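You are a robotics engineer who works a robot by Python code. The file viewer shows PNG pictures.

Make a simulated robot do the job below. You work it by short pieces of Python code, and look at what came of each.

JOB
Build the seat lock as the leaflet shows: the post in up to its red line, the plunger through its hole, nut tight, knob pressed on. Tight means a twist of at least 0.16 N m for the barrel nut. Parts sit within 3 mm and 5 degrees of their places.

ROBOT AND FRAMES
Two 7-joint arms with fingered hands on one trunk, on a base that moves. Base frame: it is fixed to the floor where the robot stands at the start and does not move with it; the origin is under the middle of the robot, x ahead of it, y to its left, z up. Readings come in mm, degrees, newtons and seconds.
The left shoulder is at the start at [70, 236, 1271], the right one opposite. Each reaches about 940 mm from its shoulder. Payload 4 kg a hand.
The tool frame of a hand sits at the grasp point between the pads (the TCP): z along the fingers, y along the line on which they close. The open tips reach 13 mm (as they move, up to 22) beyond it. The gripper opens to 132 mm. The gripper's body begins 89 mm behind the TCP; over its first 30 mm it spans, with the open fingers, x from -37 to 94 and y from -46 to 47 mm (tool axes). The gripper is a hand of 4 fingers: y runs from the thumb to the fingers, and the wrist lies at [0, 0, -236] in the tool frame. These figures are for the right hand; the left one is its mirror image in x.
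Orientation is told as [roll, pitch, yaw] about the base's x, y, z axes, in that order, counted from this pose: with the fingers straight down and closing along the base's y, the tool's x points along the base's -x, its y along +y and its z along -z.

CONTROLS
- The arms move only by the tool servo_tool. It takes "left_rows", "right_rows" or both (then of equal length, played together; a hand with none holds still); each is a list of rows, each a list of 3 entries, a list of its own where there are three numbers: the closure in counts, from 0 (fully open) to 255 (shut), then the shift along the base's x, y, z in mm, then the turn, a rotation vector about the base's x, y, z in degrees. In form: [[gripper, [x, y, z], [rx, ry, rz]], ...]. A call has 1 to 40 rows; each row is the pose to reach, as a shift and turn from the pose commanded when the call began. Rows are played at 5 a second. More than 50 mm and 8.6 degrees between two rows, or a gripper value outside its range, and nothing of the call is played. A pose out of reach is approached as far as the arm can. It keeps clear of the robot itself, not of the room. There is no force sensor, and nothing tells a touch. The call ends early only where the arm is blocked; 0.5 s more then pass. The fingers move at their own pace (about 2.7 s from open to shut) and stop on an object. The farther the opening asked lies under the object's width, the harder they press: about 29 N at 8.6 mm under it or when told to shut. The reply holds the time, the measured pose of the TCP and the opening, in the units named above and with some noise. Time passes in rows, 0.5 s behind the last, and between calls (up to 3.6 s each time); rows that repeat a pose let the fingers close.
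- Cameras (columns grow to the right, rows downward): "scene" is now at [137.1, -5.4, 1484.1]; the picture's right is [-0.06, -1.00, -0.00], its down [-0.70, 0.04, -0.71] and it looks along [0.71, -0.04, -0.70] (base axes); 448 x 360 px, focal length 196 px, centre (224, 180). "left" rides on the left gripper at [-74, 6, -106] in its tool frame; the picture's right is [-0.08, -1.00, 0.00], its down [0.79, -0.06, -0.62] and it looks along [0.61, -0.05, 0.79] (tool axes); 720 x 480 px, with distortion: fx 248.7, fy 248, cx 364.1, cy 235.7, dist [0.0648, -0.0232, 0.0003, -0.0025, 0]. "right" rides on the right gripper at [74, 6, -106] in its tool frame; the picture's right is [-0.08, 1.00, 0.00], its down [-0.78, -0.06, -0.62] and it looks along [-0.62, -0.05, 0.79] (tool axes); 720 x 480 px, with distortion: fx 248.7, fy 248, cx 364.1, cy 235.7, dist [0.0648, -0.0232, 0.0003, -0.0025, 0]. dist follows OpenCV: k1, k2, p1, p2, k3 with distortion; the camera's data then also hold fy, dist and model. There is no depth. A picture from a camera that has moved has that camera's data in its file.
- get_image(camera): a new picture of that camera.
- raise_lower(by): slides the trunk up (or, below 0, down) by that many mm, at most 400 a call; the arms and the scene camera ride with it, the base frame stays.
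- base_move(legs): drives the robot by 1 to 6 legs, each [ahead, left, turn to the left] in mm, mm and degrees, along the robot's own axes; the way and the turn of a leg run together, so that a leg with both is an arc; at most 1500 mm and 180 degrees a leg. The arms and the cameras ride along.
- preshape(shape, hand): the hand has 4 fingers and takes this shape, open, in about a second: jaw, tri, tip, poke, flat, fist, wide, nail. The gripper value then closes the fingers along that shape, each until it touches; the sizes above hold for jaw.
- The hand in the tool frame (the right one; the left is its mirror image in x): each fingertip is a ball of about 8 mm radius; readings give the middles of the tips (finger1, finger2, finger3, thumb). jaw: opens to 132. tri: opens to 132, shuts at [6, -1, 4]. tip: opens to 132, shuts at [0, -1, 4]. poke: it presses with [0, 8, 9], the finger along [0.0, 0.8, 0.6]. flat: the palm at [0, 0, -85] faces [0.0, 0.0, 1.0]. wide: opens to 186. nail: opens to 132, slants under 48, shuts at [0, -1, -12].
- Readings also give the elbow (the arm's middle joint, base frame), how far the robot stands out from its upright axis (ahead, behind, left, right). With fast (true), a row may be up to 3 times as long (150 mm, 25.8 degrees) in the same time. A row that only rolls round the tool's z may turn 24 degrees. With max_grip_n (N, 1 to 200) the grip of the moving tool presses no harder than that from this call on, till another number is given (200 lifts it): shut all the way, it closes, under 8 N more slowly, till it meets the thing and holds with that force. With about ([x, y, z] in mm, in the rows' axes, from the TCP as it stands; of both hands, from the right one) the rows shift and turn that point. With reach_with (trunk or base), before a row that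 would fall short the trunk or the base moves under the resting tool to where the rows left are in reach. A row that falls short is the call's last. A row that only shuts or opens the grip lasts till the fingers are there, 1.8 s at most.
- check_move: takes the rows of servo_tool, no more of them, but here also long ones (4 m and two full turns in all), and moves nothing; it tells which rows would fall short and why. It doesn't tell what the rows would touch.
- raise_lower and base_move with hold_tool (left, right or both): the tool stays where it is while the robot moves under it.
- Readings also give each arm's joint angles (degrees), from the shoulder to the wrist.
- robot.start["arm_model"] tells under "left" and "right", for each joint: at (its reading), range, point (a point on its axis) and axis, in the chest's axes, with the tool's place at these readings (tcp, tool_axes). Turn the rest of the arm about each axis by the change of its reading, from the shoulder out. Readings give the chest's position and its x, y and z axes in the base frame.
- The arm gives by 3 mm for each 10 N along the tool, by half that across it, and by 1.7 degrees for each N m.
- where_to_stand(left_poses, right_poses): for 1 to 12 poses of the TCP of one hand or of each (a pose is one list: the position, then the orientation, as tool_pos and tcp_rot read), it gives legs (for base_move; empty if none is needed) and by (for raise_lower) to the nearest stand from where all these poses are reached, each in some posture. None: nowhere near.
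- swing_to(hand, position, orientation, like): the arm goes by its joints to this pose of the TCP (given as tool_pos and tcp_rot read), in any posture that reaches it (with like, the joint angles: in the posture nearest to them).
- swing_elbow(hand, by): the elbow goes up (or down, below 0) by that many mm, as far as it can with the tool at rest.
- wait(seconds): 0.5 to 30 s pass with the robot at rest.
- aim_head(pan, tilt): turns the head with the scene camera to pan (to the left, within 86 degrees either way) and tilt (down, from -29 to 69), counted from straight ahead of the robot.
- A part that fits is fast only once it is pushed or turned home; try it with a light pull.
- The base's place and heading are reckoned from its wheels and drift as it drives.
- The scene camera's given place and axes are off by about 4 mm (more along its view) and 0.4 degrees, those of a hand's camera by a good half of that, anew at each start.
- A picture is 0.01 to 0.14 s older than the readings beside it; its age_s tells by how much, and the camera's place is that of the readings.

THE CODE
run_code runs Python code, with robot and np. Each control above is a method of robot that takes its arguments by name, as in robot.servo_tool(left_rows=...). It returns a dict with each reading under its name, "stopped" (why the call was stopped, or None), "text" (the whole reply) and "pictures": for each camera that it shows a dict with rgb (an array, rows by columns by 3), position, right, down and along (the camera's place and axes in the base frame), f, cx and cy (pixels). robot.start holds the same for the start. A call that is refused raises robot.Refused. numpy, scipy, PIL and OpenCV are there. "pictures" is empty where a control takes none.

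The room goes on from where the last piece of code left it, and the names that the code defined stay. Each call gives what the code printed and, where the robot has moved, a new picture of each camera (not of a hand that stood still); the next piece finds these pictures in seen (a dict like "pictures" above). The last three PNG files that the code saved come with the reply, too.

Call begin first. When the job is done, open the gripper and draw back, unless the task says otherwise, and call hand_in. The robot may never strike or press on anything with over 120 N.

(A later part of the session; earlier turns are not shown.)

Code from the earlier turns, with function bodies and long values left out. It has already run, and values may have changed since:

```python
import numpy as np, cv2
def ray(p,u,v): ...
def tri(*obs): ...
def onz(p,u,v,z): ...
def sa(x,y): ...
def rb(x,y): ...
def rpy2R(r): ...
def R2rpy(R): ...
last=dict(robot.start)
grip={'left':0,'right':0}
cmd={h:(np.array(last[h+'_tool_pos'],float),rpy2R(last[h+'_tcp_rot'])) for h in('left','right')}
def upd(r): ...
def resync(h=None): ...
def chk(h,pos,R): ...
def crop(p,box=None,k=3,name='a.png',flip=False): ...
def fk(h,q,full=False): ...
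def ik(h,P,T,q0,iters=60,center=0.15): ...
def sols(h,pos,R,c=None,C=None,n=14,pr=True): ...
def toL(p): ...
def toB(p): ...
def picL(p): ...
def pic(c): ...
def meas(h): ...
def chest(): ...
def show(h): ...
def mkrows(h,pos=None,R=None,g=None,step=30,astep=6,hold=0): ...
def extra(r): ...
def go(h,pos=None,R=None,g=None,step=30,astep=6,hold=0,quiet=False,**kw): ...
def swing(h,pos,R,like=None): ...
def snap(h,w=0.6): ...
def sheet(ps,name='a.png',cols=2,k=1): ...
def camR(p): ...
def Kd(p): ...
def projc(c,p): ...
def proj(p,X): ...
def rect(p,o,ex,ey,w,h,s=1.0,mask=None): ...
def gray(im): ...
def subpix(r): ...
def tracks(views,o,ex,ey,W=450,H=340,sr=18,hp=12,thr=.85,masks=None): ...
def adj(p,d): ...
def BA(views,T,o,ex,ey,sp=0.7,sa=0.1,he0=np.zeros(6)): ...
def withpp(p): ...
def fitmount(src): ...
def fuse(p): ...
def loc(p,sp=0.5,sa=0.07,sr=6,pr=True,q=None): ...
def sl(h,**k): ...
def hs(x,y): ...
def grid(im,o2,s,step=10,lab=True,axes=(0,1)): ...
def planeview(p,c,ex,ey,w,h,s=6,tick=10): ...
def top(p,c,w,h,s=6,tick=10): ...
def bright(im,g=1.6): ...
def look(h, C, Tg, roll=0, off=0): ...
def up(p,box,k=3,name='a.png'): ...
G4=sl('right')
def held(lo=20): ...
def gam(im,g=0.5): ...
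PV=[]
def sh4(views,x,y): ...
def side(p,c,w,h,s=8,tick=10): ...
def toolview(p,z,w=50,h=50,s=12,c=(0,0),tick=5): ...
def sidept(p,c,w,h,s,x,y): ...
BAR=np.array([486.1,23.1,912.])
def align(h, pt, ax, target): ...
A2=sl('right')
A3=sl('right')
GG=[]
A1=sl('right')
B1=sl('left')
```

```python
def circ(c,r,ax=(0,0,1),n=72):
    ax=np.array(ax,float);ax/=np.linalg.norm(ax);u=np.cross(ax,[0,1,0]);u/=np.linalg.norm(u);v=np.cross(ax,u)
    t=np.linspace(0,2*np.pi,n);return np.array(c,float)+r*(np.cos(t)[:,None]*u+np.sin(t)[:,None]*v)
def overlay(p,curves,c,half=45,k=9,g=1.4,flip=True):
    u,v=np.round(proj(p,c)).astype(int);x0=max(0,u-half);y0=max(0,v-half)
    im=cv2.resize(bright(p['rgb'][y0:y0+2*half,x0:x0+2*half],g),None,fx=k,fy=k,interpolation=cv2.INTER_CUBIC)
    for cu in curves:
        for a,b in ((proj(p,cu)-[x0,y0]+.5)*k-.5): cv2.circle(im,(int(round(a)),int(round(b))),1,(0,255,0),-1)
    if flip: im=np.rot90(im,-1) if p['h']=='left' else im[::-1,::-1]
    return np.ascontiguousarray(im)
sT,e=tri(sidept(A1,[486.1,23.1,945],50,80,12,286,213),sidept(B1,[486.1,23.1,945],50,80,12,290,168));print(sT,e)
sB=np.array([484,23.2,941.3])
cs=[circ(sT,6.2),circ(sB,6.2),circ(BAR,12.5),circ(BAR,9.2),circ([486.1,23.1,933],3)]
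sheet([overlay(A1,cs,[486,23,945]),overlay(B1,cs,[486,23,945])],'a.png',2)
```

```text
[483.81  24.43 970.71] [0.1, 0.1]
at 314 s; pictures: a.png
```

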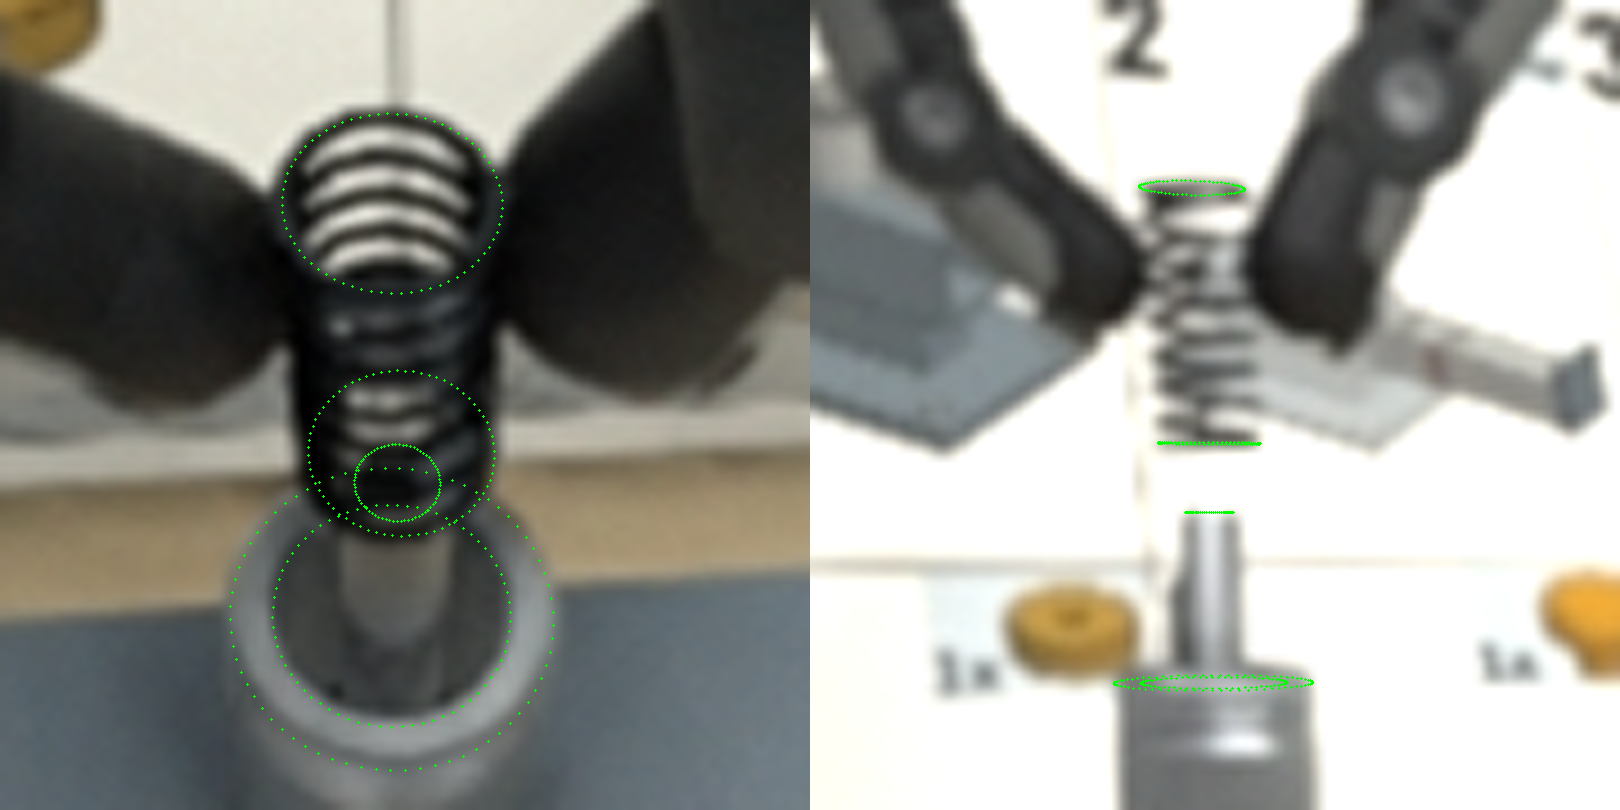

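```python
BAR=np.array([486.2,23.1,912.6])
ax=sT-np.array([484,23.3,941.3]);ax/=np.linalg.norm(ax)
P,R=align('right',np.array([484,23.3,941.3]),ax,[486.2,23.0,936.5]);print(P,R2rpy(R))
go('right',P,R,step=2,astep=1)
A1=sl('right');B1=sl('left')
cs=[circ([486.2,23,966],6.2),circ([486.2,23,936.5],6.2),circ(BAR,12.5),circ(BAR,9.2)]
sheet([overlay(A1,cs,[486,23,945]),overlay(B1,cs,[486,23,945],g=1)],'a.png',2)
```

```text
[489.18  22.17 963.17] [2.21 0.07 0.3 ]
right t 314.9 pos [488.46  23.79 963.4 ] rot [2.2 0.3 0.2] open 11.3 J [93.5, 7.2, -109.7, 92.0, -68.6, 3.2, 84.7]
loc right n 69 res 0.05 d [-0.48 -0.92  0.47  0.06 -0.06 -0.  ] tcp [487.81  22.31 962.38] rot [2.1  0.39 0.13]
loc left n 97 res 0.13 d [ 0.68  0.69 -1.4   0.03  0.    0.03]
at 316 s; pictures: scene, right, a.png
```

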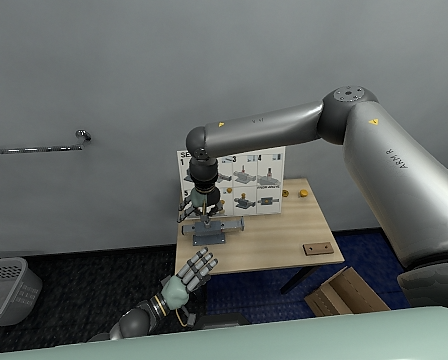

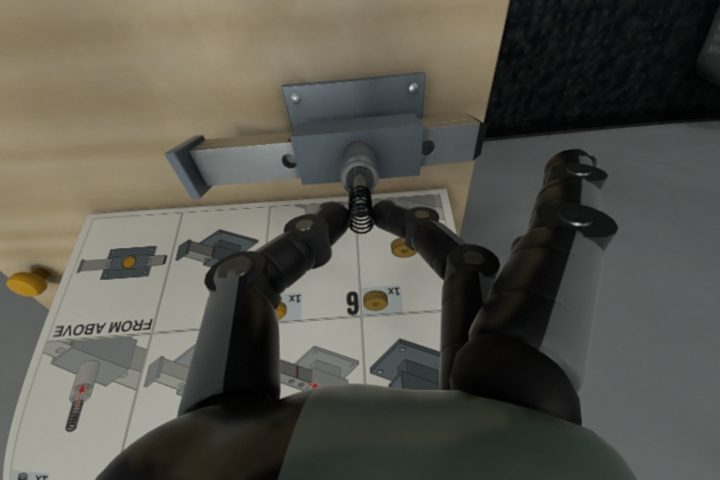

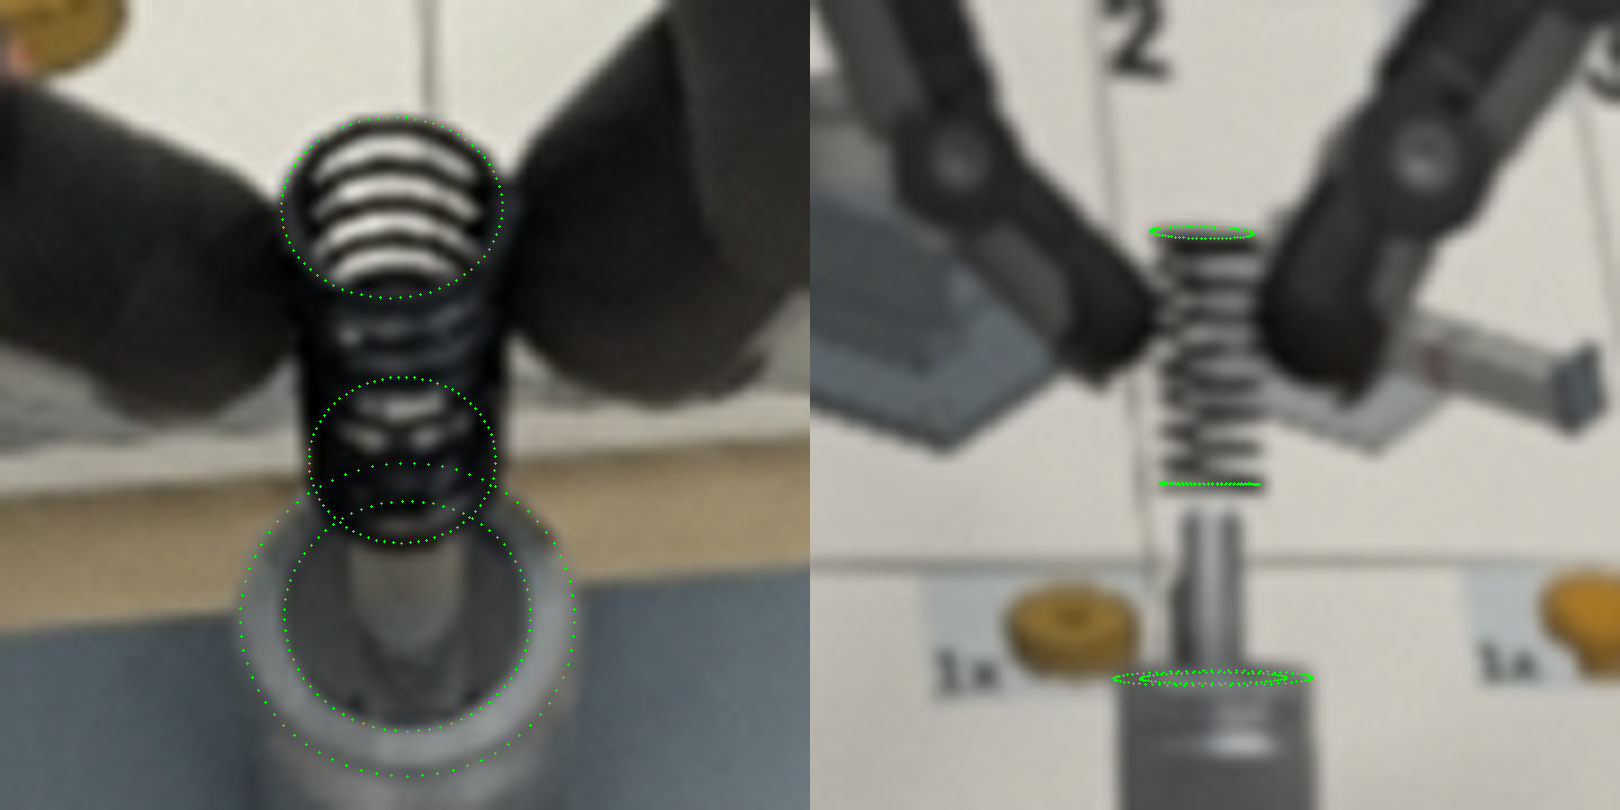

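```python
P=cmd['right'][0]+[0.1,0.15,0]
go('right',[P[0],P[1],953],step=1.5)
A1=sl('right');B1=sl('left')
go('right',[P[0],P[1],933],step=2)
A2=sl('right');B2=sl('left')
sheet([overlay(a,[],[486,23,935],g=1.2,k=7) for a in(A1,B1,A2,B2)],'a.png',2)
```

```text
right t 318.3 pos [488.27  22.22 952.1 ] rot [2.2 0.3 0.2] open 11.3 J [92.4, 7.1, -110.3, 91.4, -67.8, 2.3, 84.2]
loc right n 66 res 0.05 d [-0.59 -0.44  0.18  0.   -0.04 -0.05] tcp [487.62  21.41 951.93] rot [2.1  0.38 0.12]
loc left n 93 res 0.12 d [ 0.63  0.71 -1.42  0.03 -0.    0.02]
right t 321.8 pos [488.9   22.15 932.2 ] rot [ 2.1  0.4 -0. ] open 11.3 J [90.4, 6.5, -111.4, 89.5, -66.5, 1.0, 83.0]
loc right n 65 res 0.06 d [-0.1   0.17  0.23  0.04  0.01  0.01] tcp [488.36  21.48 932.13] rot [2.09 0.36 0.12]
loc left n 88 res 0.11 d [ 0.59  0.76 -1.34  0.03  0.    0.03]
at 323 s; pictures: scene, right, a.png
```

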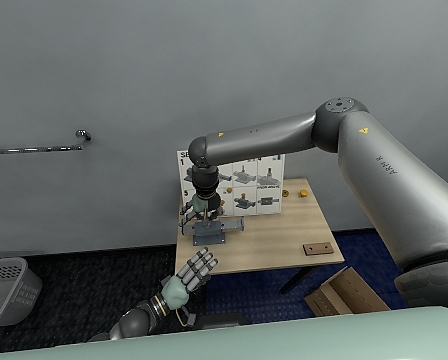

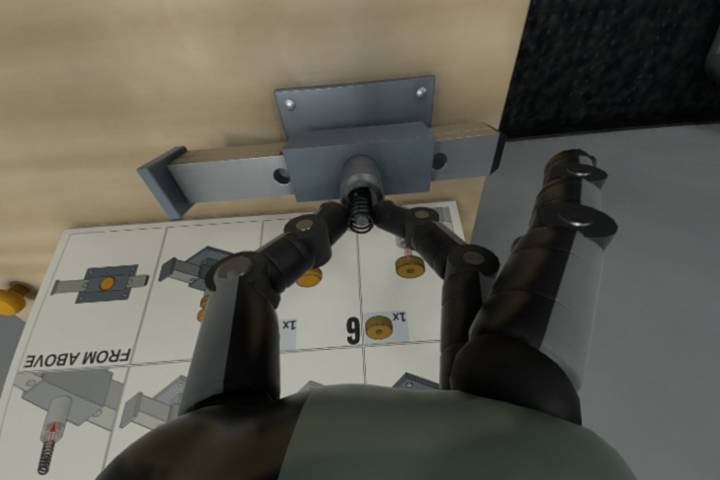

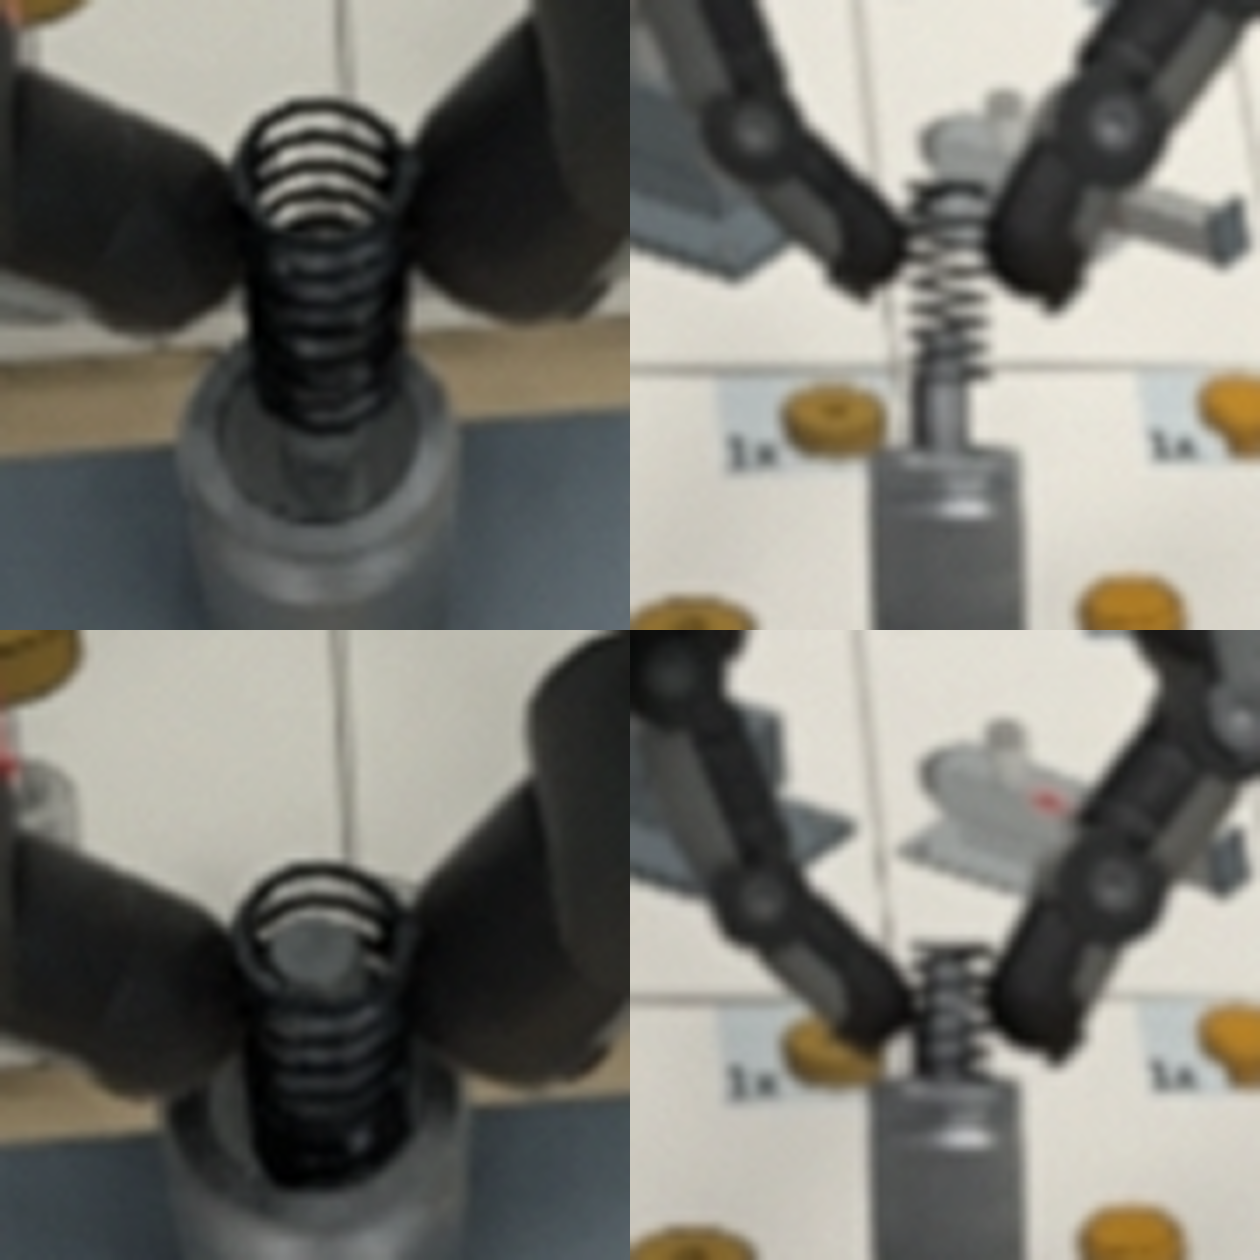

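```python
go('right',g=195,hold=4,max_grip_n=200)
go('right',[487,23.5,960],[0,-0.3,0.3],g=170,step=8)
A2=sl('right');B2=sl('left')
sheet([overlay(a,[],[486,23,920],g=1.3,k=10,half=36) for a in(A2,B2)],'a.png',2)
```

```text
right t 325.2 pos [489.    22.17 932.2 ] rot [2.1 0.2 0.1] open 30.1 J [90.4, 6.5, -111.4, 89.6, -66.5, 1.0, 83.0]
right t 326.4 pos [486.7   24.85 960.1 ] rot [0.  0.1 0.2] open 42.3 J [93.1, 5.3, -109.7, 90.7, -70.5, 2.8, 85.3]
loc right n 75 res 0.07 d [-1.15 -0.45 -0.22  0.06 -0.05 -0.05] tcp [485.84  23.27 959.87] rot [0.01 0.16 0.08]
loc left n 100 res 0.12 d [ 0.63  0.73 -1.39  0.03 -0.    0.03]
at 328 s; pictures: scene, right, a.png
```

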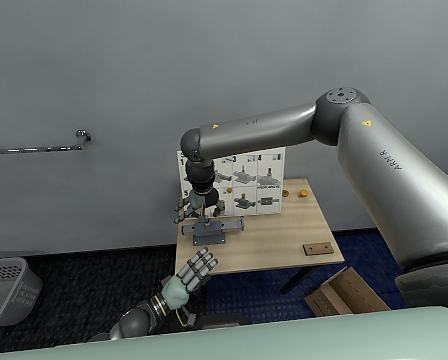

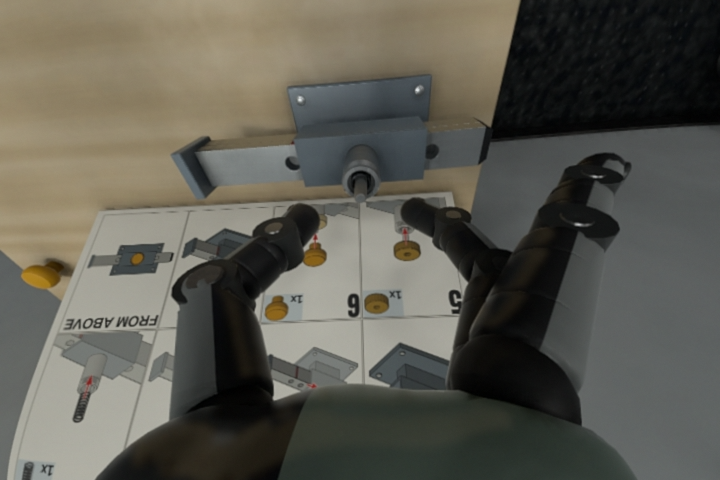

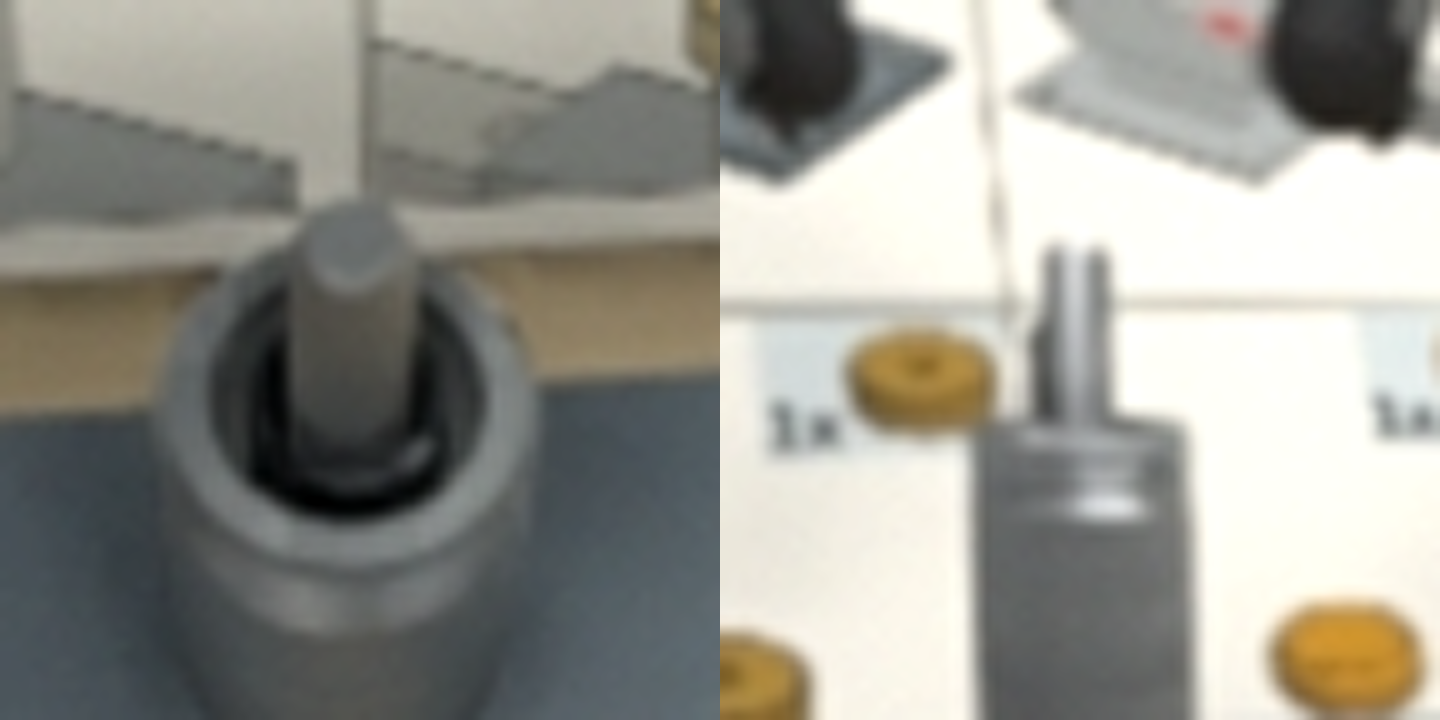

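```python
go('right',[470,-100,975],step=25)
upd(robot.preshape(shape='jaw',hand='right'));grip['right']=0
go('right',[520,-400,940],[0,0,0],g=60,step=35)
NV=[sl('right')]
for p,o in [([600,-410,880],[0,0,20]),([640,-400,880],[0,0,90])]:
    r=go('right',p,o,astep=8)
    if r['bad']: break
    NV.append(sl('right'))
sheet(NV,'a.png',2)
```

```text
right t 329.4 pos [470.08 -99.98 975.4 ] rot [0.1 0.1 0.3] open 42.6 J [98.1, 25.5, -112.0, 109.4, -70.0, 0.9, 82.4]
right t 333.2 pos [ 520.5  -400.01  939.7 ] rot [-0.2  0.2 -0.3] open 101.2 J [99.3, 56.8, -122.6, 93.2, -65.2, 3.6, 36.0]
loc right n 29 res 0.07 d [-0.32 -0.22 -0.21  0.06  0.03  0.02] tcp [ 519.45 -400.58  939.68] rot [-0.2   0.28 -0.33]
right t 335.2 pos [ 597.94 -410.8   877.5 ] rot [ 0.   0.1 19.9] open 101.2 J [90.8, 41.7, -127.0, 66.6, -56.0, 14.1, 9.4]
loc right n 18 res 0.08 d [-0.55  0.26 -0.38  0.03  0.03  0.03] tcp [ 598.87 -411.29  878.12] rot [ 0.02  0.1  19.76]
right t 338.3 pos [ 640.01 -399.46  878.5 ] rot [-0.1  0.1 90. ] open 101.2 J [87.4, 33.8, -124.6, 52.6, -58.6, 18.8, -64.9]
loc right n 2 res 0.00 d [0. 0. 0. 0. 0. 0.] tcp [ 639.29 -400.99  879.03] rot [-0.12  0.21 89.87]
at 339 s; pictures: scene, right, a.png
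```

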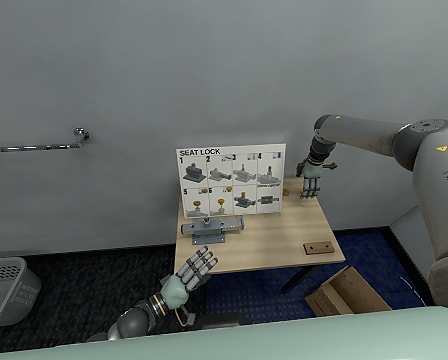

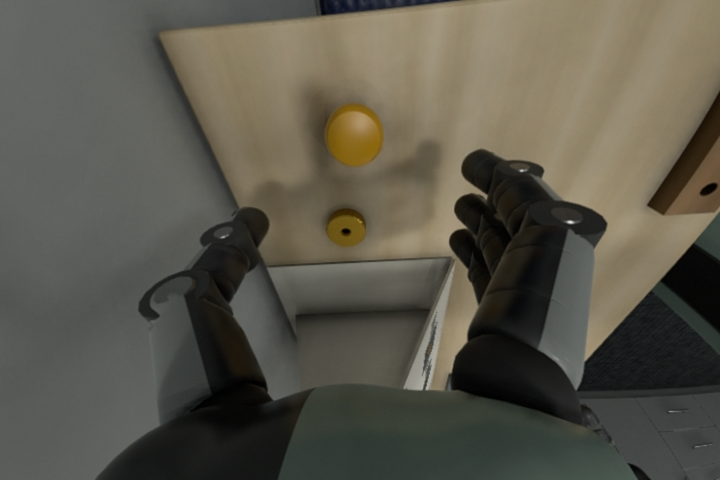

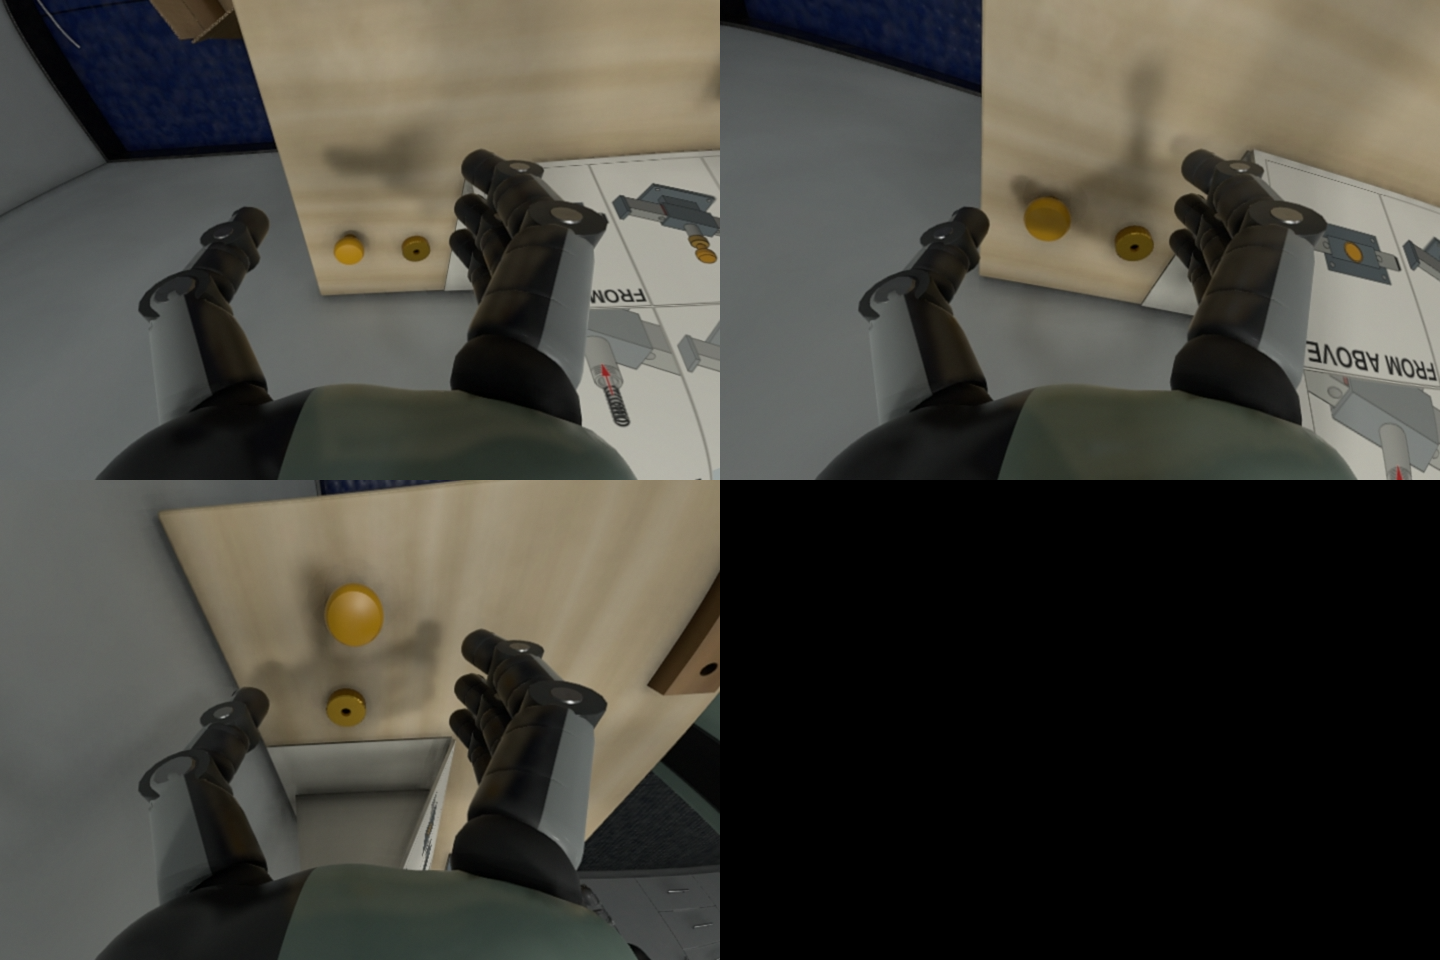

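```python
N,e=tri((NV[0],416,247.5),(NV[1],414,245.5),(NV[2],346,231.5));print('nut',N,e)
K,e=tri((NV[0],349,251.5),(NV[1],327.5,220),(NV[2],354,135));print('knob',K,e)
print('stand',onz(NV[2],453,257,799),onz(NV[2],268,266,799),'table back',onz(NV[2],161,34,798.7),onz(NV[2],235,200,798.7))
sheet([top(p,N,50,50,10) for p in NV]+[top(p,K,50,50,10) for p in NV],'a.png',3)
sheet([side(p,[N[0],N[1],815],50,50,10) for p in (PV[3],G4,A2)]+[side(p,[K[0],K[1],815],50,50,10) for p in (PV[3],G4,A2)],'b.png',3)
```

```text
nut [ 657.74 -343.88  807.23] [2.08, 1.33, 1.47]
knob [ 641.82 -427.65  822.02] [0.58, 0.42, 0.86]
stand [ 555.58 -295.85  799.  ] [ 745.88 -297.09  799.  ] table back [ 746.49 -483.69  798.7 ] [ 748.82 -375.9   798.7 ]
at 339 s; pictures: a.png, b.png
```

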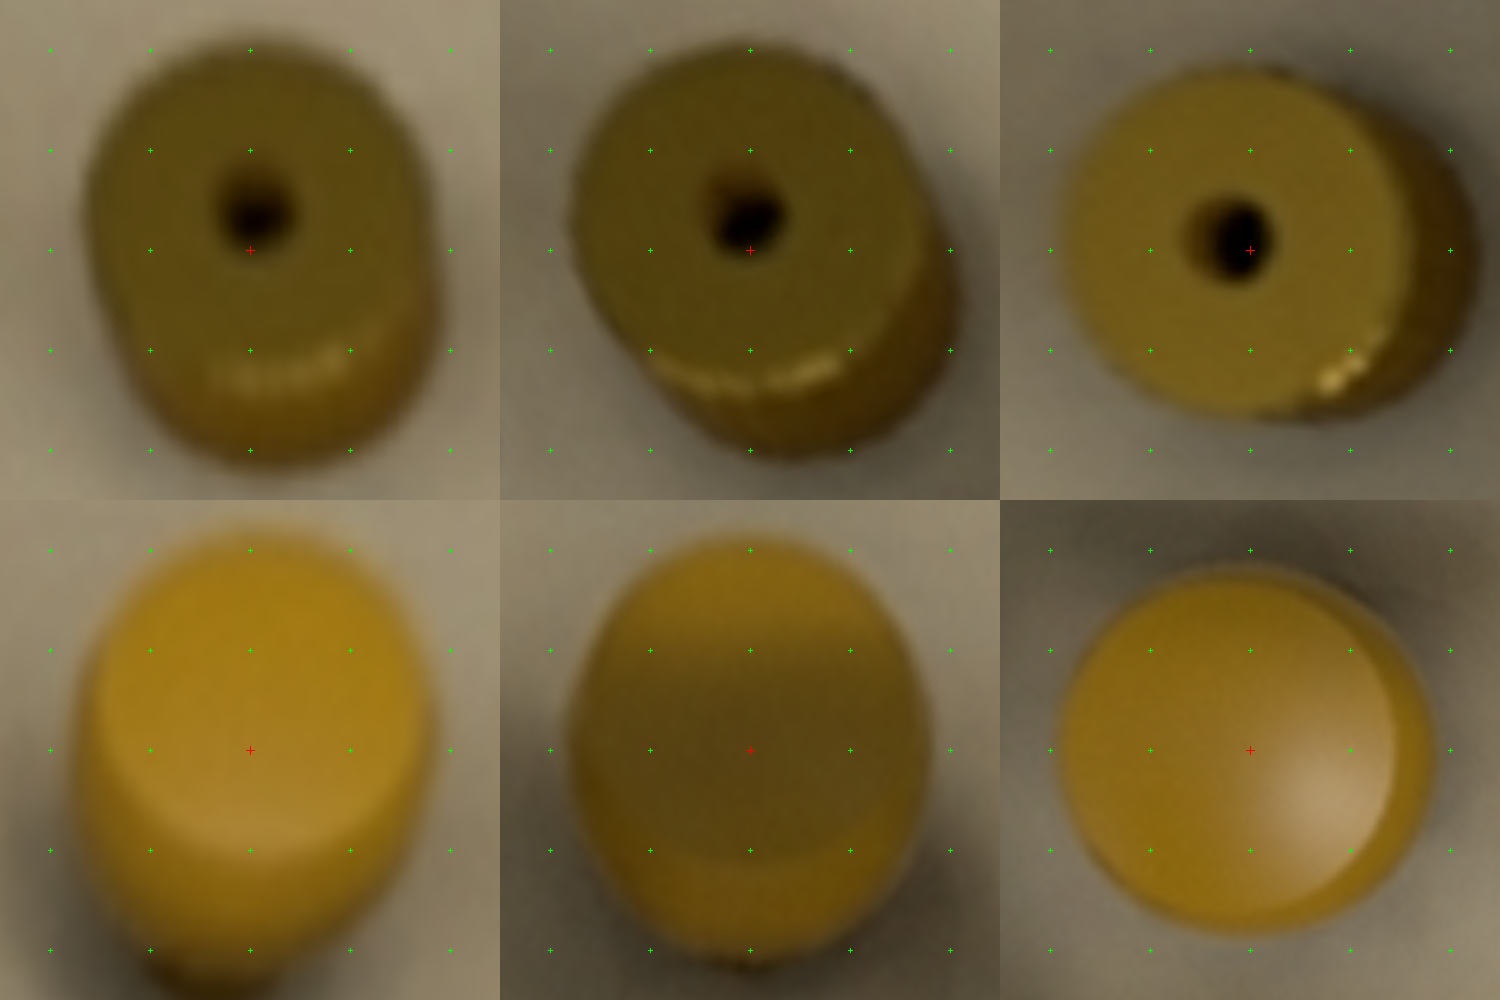

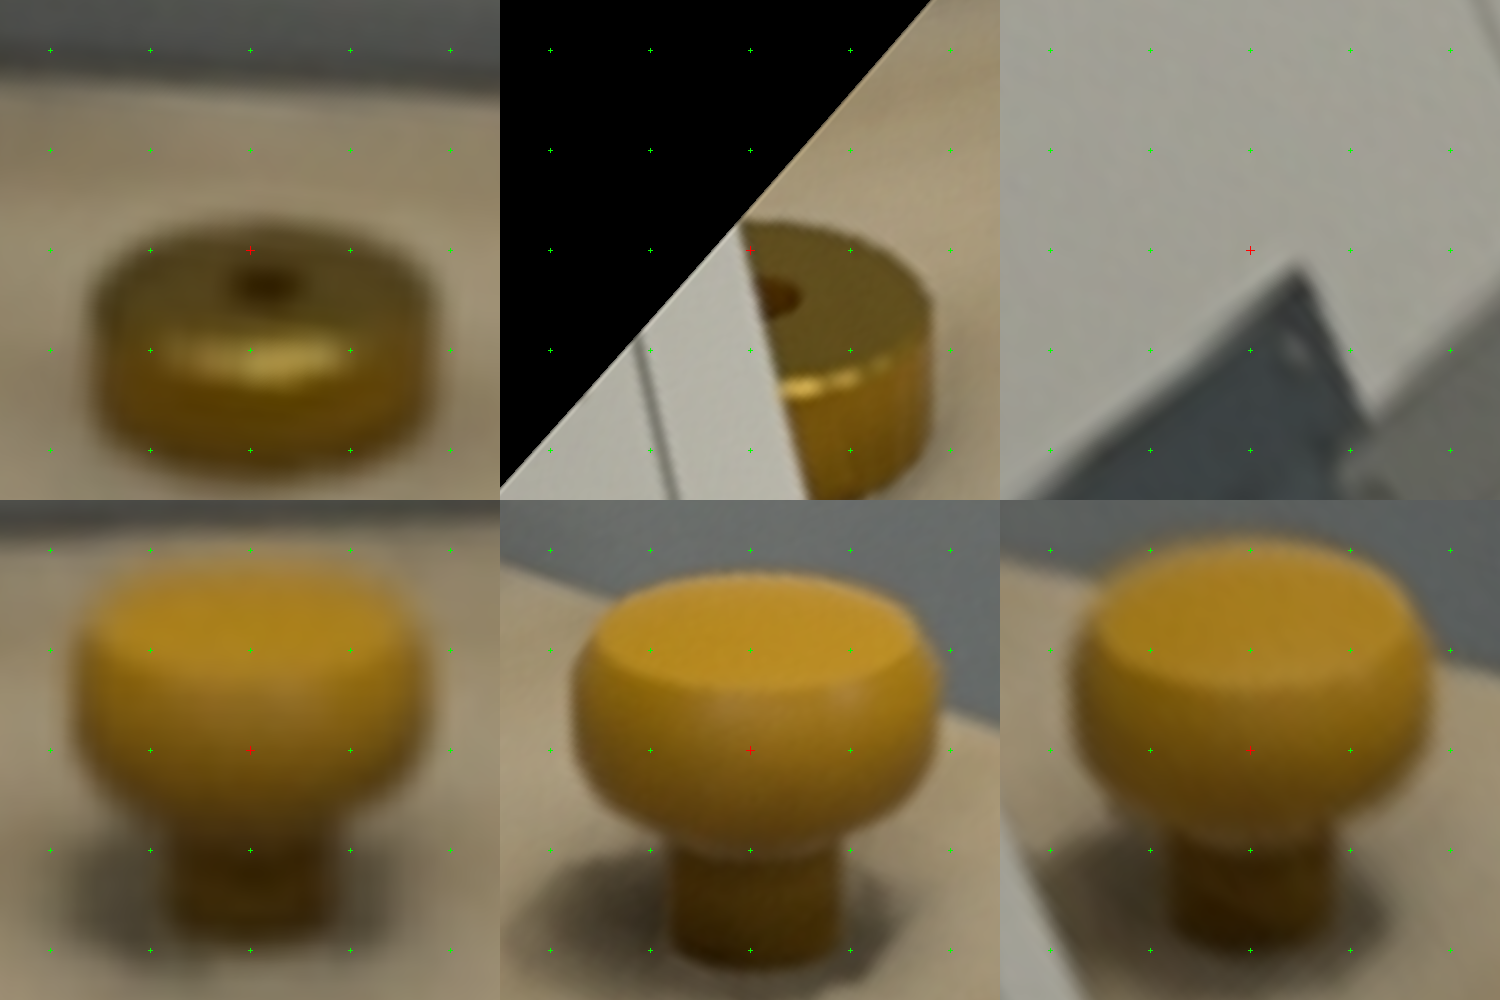

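```python
def toppt(p,c,w,h,s,x,y):
    X=np.array(c,float)+np.array([0,-1.,0])*(x/s-w/2)+np.array([-1.,0,0])*(y/s-h/2);return (p,*proj(p,X))
N2,e=tri(toppt(NV[0],N,50,50,10,258,208),toppt(NV[1],N,50,50,10,245,213),toppt(NV[2],N,50,50,10,233,240));print(N2,e)
go('right',[560,-410,930],[0,0,45],astep=8)
go('right',[430,-150,950],[0,0,0],astep=8)
go('right',[420,-60,935],[0,-0.3,-31])
ims=[]
for sh in('tip','nail'):
    upd(robot.preshape(shape=sh,hand='right'));grip['right']=0
    for g in(160,190):
        go('right',g=g,hold=5,quiet=True);a=sl('right');print(sh,g,last['right_opening'],last['right_fingertips'])
        b=sl('left');ims.append(planeview(b,a['tv'],-a['Rv'][:,1],a['Rv'][:,2],110,70,7))
sheet(ims,'a.png',2)
```

```text
[ 658.03 -345.51  811.64] [0.07, 0.04, 0.04]
right t 340.5 pos [ 558.9  -408.75  930.  ] rot [ 0.1  0.1 44.8] open 101.2 J [90.5, 53.2, -111.0, 80.9, -69.7, 3.3, -16.5]
right t 343.6 pos [ 430.28 -151.51  951.8 ] rot [-0.2  0.4 -0.2] open 101.2 J [94.8, 34.6, -113.1, 117.8, -70.3, -5.6, 81.5]
right t 345.3 pos [420.13 -58.93 935.1 ] rot [ -0.2  -0.3 -31.2] open 101.2 J [90.5, 19.7, -110.1, 112.0, -71.5, -7.2, 122.3]
loc right n 42 res 0.07 d [-0.35  0.31  0.67 -0.03 -0.07 -0.04] tcp [419.41 -60.18 934.71] rot [  0.05  -0.08 -31.24]
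tip 160 49.8 [[22.7, 102.8, -11.8], [0.0, 31.4, 5.0], [-22.7, 103.0, -12.2], [0.2, -34.6, 2.4]]
loc left n 86 res 0.12 d [ 0.34 -0.41 -1.64  0.1  -0.02  0.02]
loc right n 42 res 0.06 d [-0.38  0.18  0.86 -0.02 -0.07 -0.05] tcp [419.33 -60.53 934.47] rot [  0.03  -0.06 -31.24]
tip 190 32.7 [[23.3, 101.6, -11.0], [-0.7, 24.0, 5.1], [-22.7, 103.0, -12.2], [0.6, -26.8, 3.7]]
loc left n 84 res 0.13 d [ 0.29 -0.43 -1.65  0.1  -0.02  0.02]
loc right n 42 res 0.06 d [-0.35  0.16  0.87 -0.02 -0.07 -0.05] tcp [419.34 -60.5  934.49] rot [  0.03  -0.06 -31.24]
nail 160 49.1 [[22.4, 102.4, -11.9], [0.0, 33.3, -10.1], [-23.1, 101.0, -11.1], [-0.1, -34.5, -12.5]]
loc left n 86 res 0.13 d [ 0.28 -0.42 -1.62  0.1  -0.02  0.02]
loc right n 42 res 0.06 d [-0.29  0.16  0.86 -0.01 -0.08 -0.04] tcp [419.35 -60.46 934.5 ] rot [  0.03  -0.06 -31.25]
nail 190 31.7 [[22.4, 102.4, -11.9], [-0.9, 23.6, -11.1], [-22.7, 99.6, -9.5], [0.1, -27.3, -11.7]]
loc left n 81 res 0.14 d [ 0.29 -0.43 -1.61  0.1  -0.02  0.02]
at 363 s; pictures: scene, right, a.png
```

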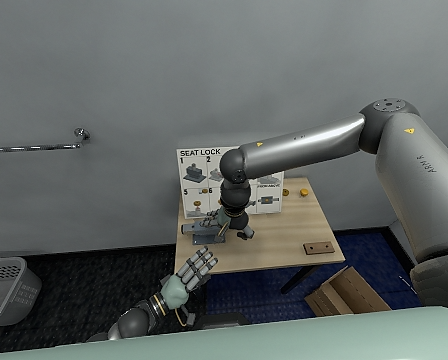

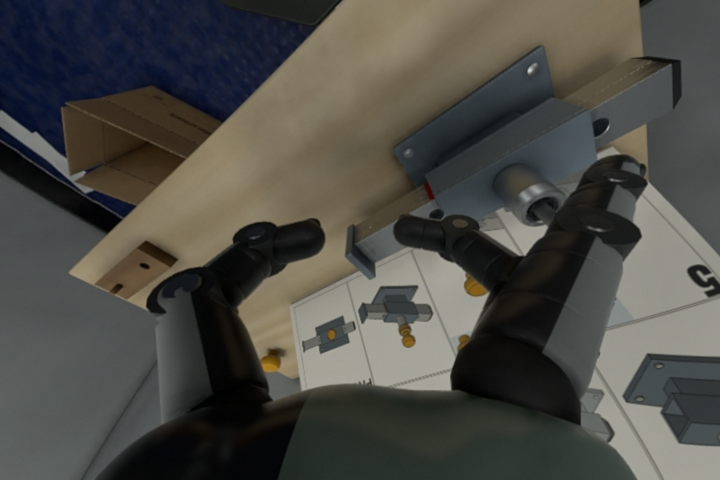

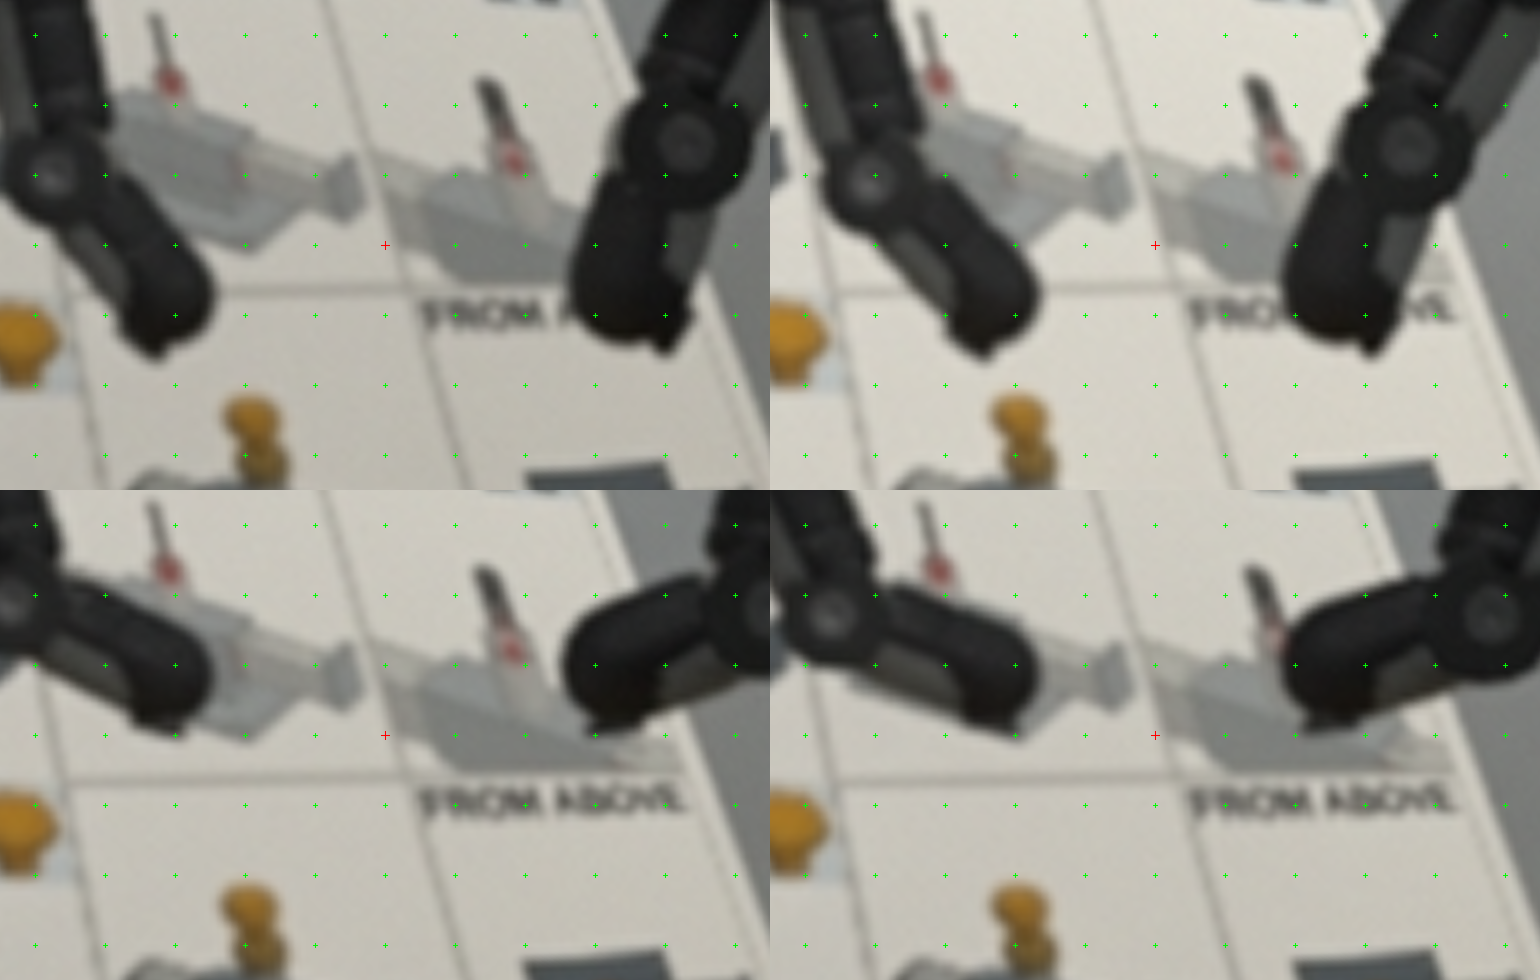

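```python
go('right',[440,-200,950],[0,0,20],g=165,astep=8)
go('right',[540,-410,920],[0,-4,90],astep=8)
go('right',[655,-385,860],step=20)
go('right',[657.5,-347,840],step=10)
A1=sl('right')
go('right',[657.5,-345,812],step=6)
A2=sl('right');print(A2['tips'])
sheet([toolview(A2,A2['tv'][2]-811.6,80,60,10),bright(A2['rgb'][150:270,280:440].repeat(5,0).repeat(5,1))],'a.png',2)
```

```text
right t 365.0 pos [ 437.26 -200.11  948.1 ] rot [-0.1  0.5 20.1] open 47.8 J [99.1, 40.7, -119.4, 118.1, -66.4, -4.4, 54.7]
right t 368.0 pos [ 539.18 -409.7   920.  ] rot [-0.3 -4.  89.9] open 47.8 J [96.4, 55.5, -123.6, 85.4, -59.7, 8.9, -59.3]
right t 370.0 pos [ 654.48 -385.1   860.4 ] rot [-0.1 -3.9 89.9] open 47.8 J [82.8, 28.5, -125.9, 41.7, -54.9, 26.9, -66.7]
right t 371.9 pos [ 658.3  -347.63  840.1 ] rot [-0.  -3.9 89.9] open 47.8 J [80.5, 25.1, -124.7, 40.8, -54.1, 25.1, -63.9]
loc right n 0 res 0.00 d [0. 0. 0. 0. 0. 0.] tcp [ 657.92 -348.19  840.36] rot [-0.   -3.85 89.83]
right t 373.9 pos [ 658.39 -344.64  812.2 ] rot [-0.  -3.9 89.9] open 47.8 J [76.4, 21.4, -126.4, 33.8, -51.5, 28.0, -64.2]
loc right n 0 res 0.00 d [0. 0. 0. 0. 0. 0.] tcp [ 657.26 -345.37  811.75] rot [ 0.   -3.8  89.86]
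[[ 22.4 102.4 -11.9]
 [  0.1  31.1 -11.1]
 [-22.7  99.6  -9.5]
 [  0.2 -32.9 -11.2]]
at 375 s; pictures: scene, right, a.png
```

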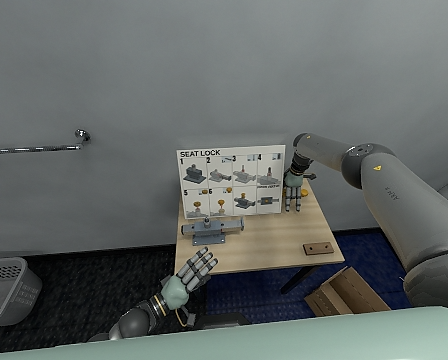

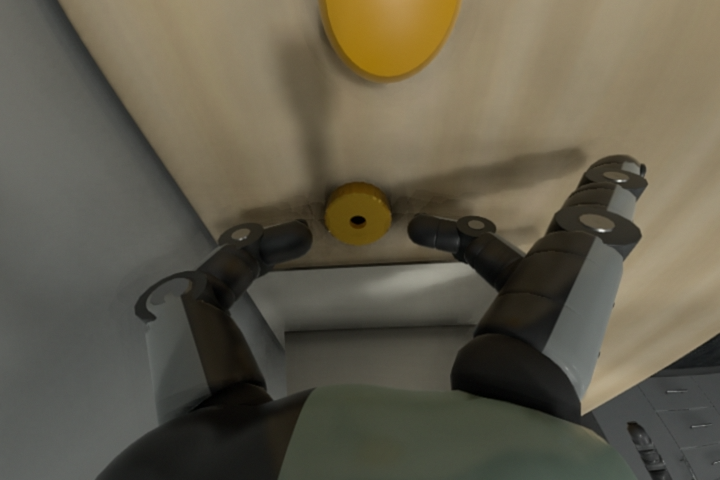

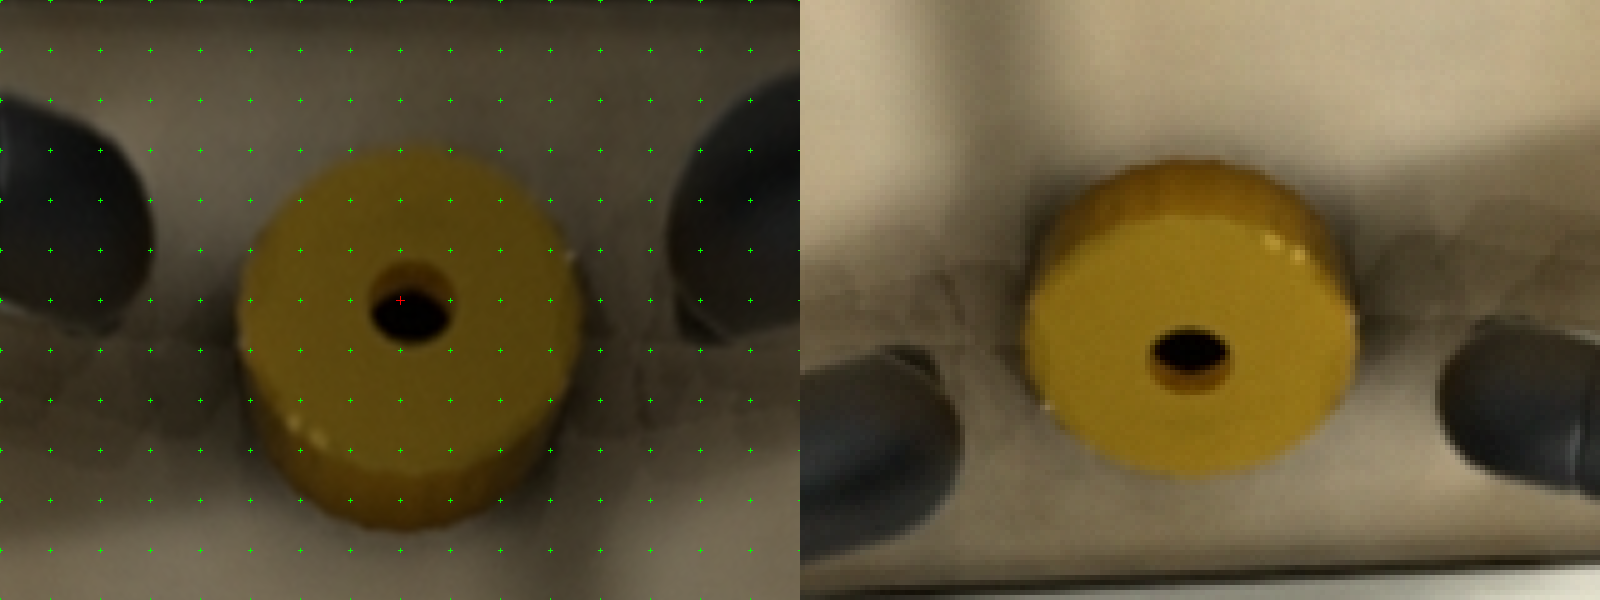

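```python
go('right',[658,-345,799.3],step=3)
A1=sl('right');print(A1['tips'])
go('right',g=255,hold=5,max_grip_n=10)
A2=sl('right');print(A2['tips'],A2['open'])
go('right',[658,-345,812],step=4)
A3=sl('right');print(A3['tips'],A3['open'])
sheet([bright(a['rgb'][170:290,290:430].repeat(4,0).repeat(4,1)) for a in (A1,A2,A3)],'a.png',3)
```

```text
right t 376.1 pos [ 658.87 -343.01  799.8 ] rot [-0.  -3.9 89.9] open 47.8 J [74.2, 18.8, -128.4, 28.6, -49.9, 30.9, -64.0]
loc right n 0 res 0.00 d [0. 0. 0. 0. 0. 0.] tcp [ 658.88 -343.9   799.86] rot [ 0.01 -3.84 89.84]
[[ 22.4 102.4 -11.9]
 [  0.1  31.1 -11.1]
 [-22.7  99.6  -9.5]
 [  0.2 -32.9 -11.2]]
right t 378.9 pos [ 657.16 -342.65  802.2 ] rot [ 0.7 -3.8 89.7] open 29.2 J [74.2, 18.2, -129.4, 27.6, -50.5, 32.4, -64.0]
loc right n 0 res 0.00 d [0. 0. 0. 0. 0. 0.] tcp [ 656.89 -344.06  802.04] rot [ 0.71 -3.84 89.71]
[[ 22.8  93.2  -3.8]
 [ -0.2  20.7 -12.3]
 [-22.5  89.1  -1.2]
 [ -0.2 -25.8 -12.6]] 29.2
right t 380.6 pos [ 658.08 -344.61  813.4 ] rot [ 0.  -3.8 89.9] open 29.2 J [76.5, 21.5, -126.2, 34.0, -51.6, 27.8, -64.2]
loc right n 0 res 0.00 d [0. 0. 0. 0. 0. 0.] tcp [ 657.95 -345.11  812.54] rot [-0.01 -3.89 89.9 ]
[[ 22.9  90.3  -2.3]
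 [ -0.2  20.7 -12.3]
 [-22.6  84.5   0.7]
 [ -0.2 -25.8 -12.6]] 29.2
at 381 s; pictures: scene, right, a.png
```

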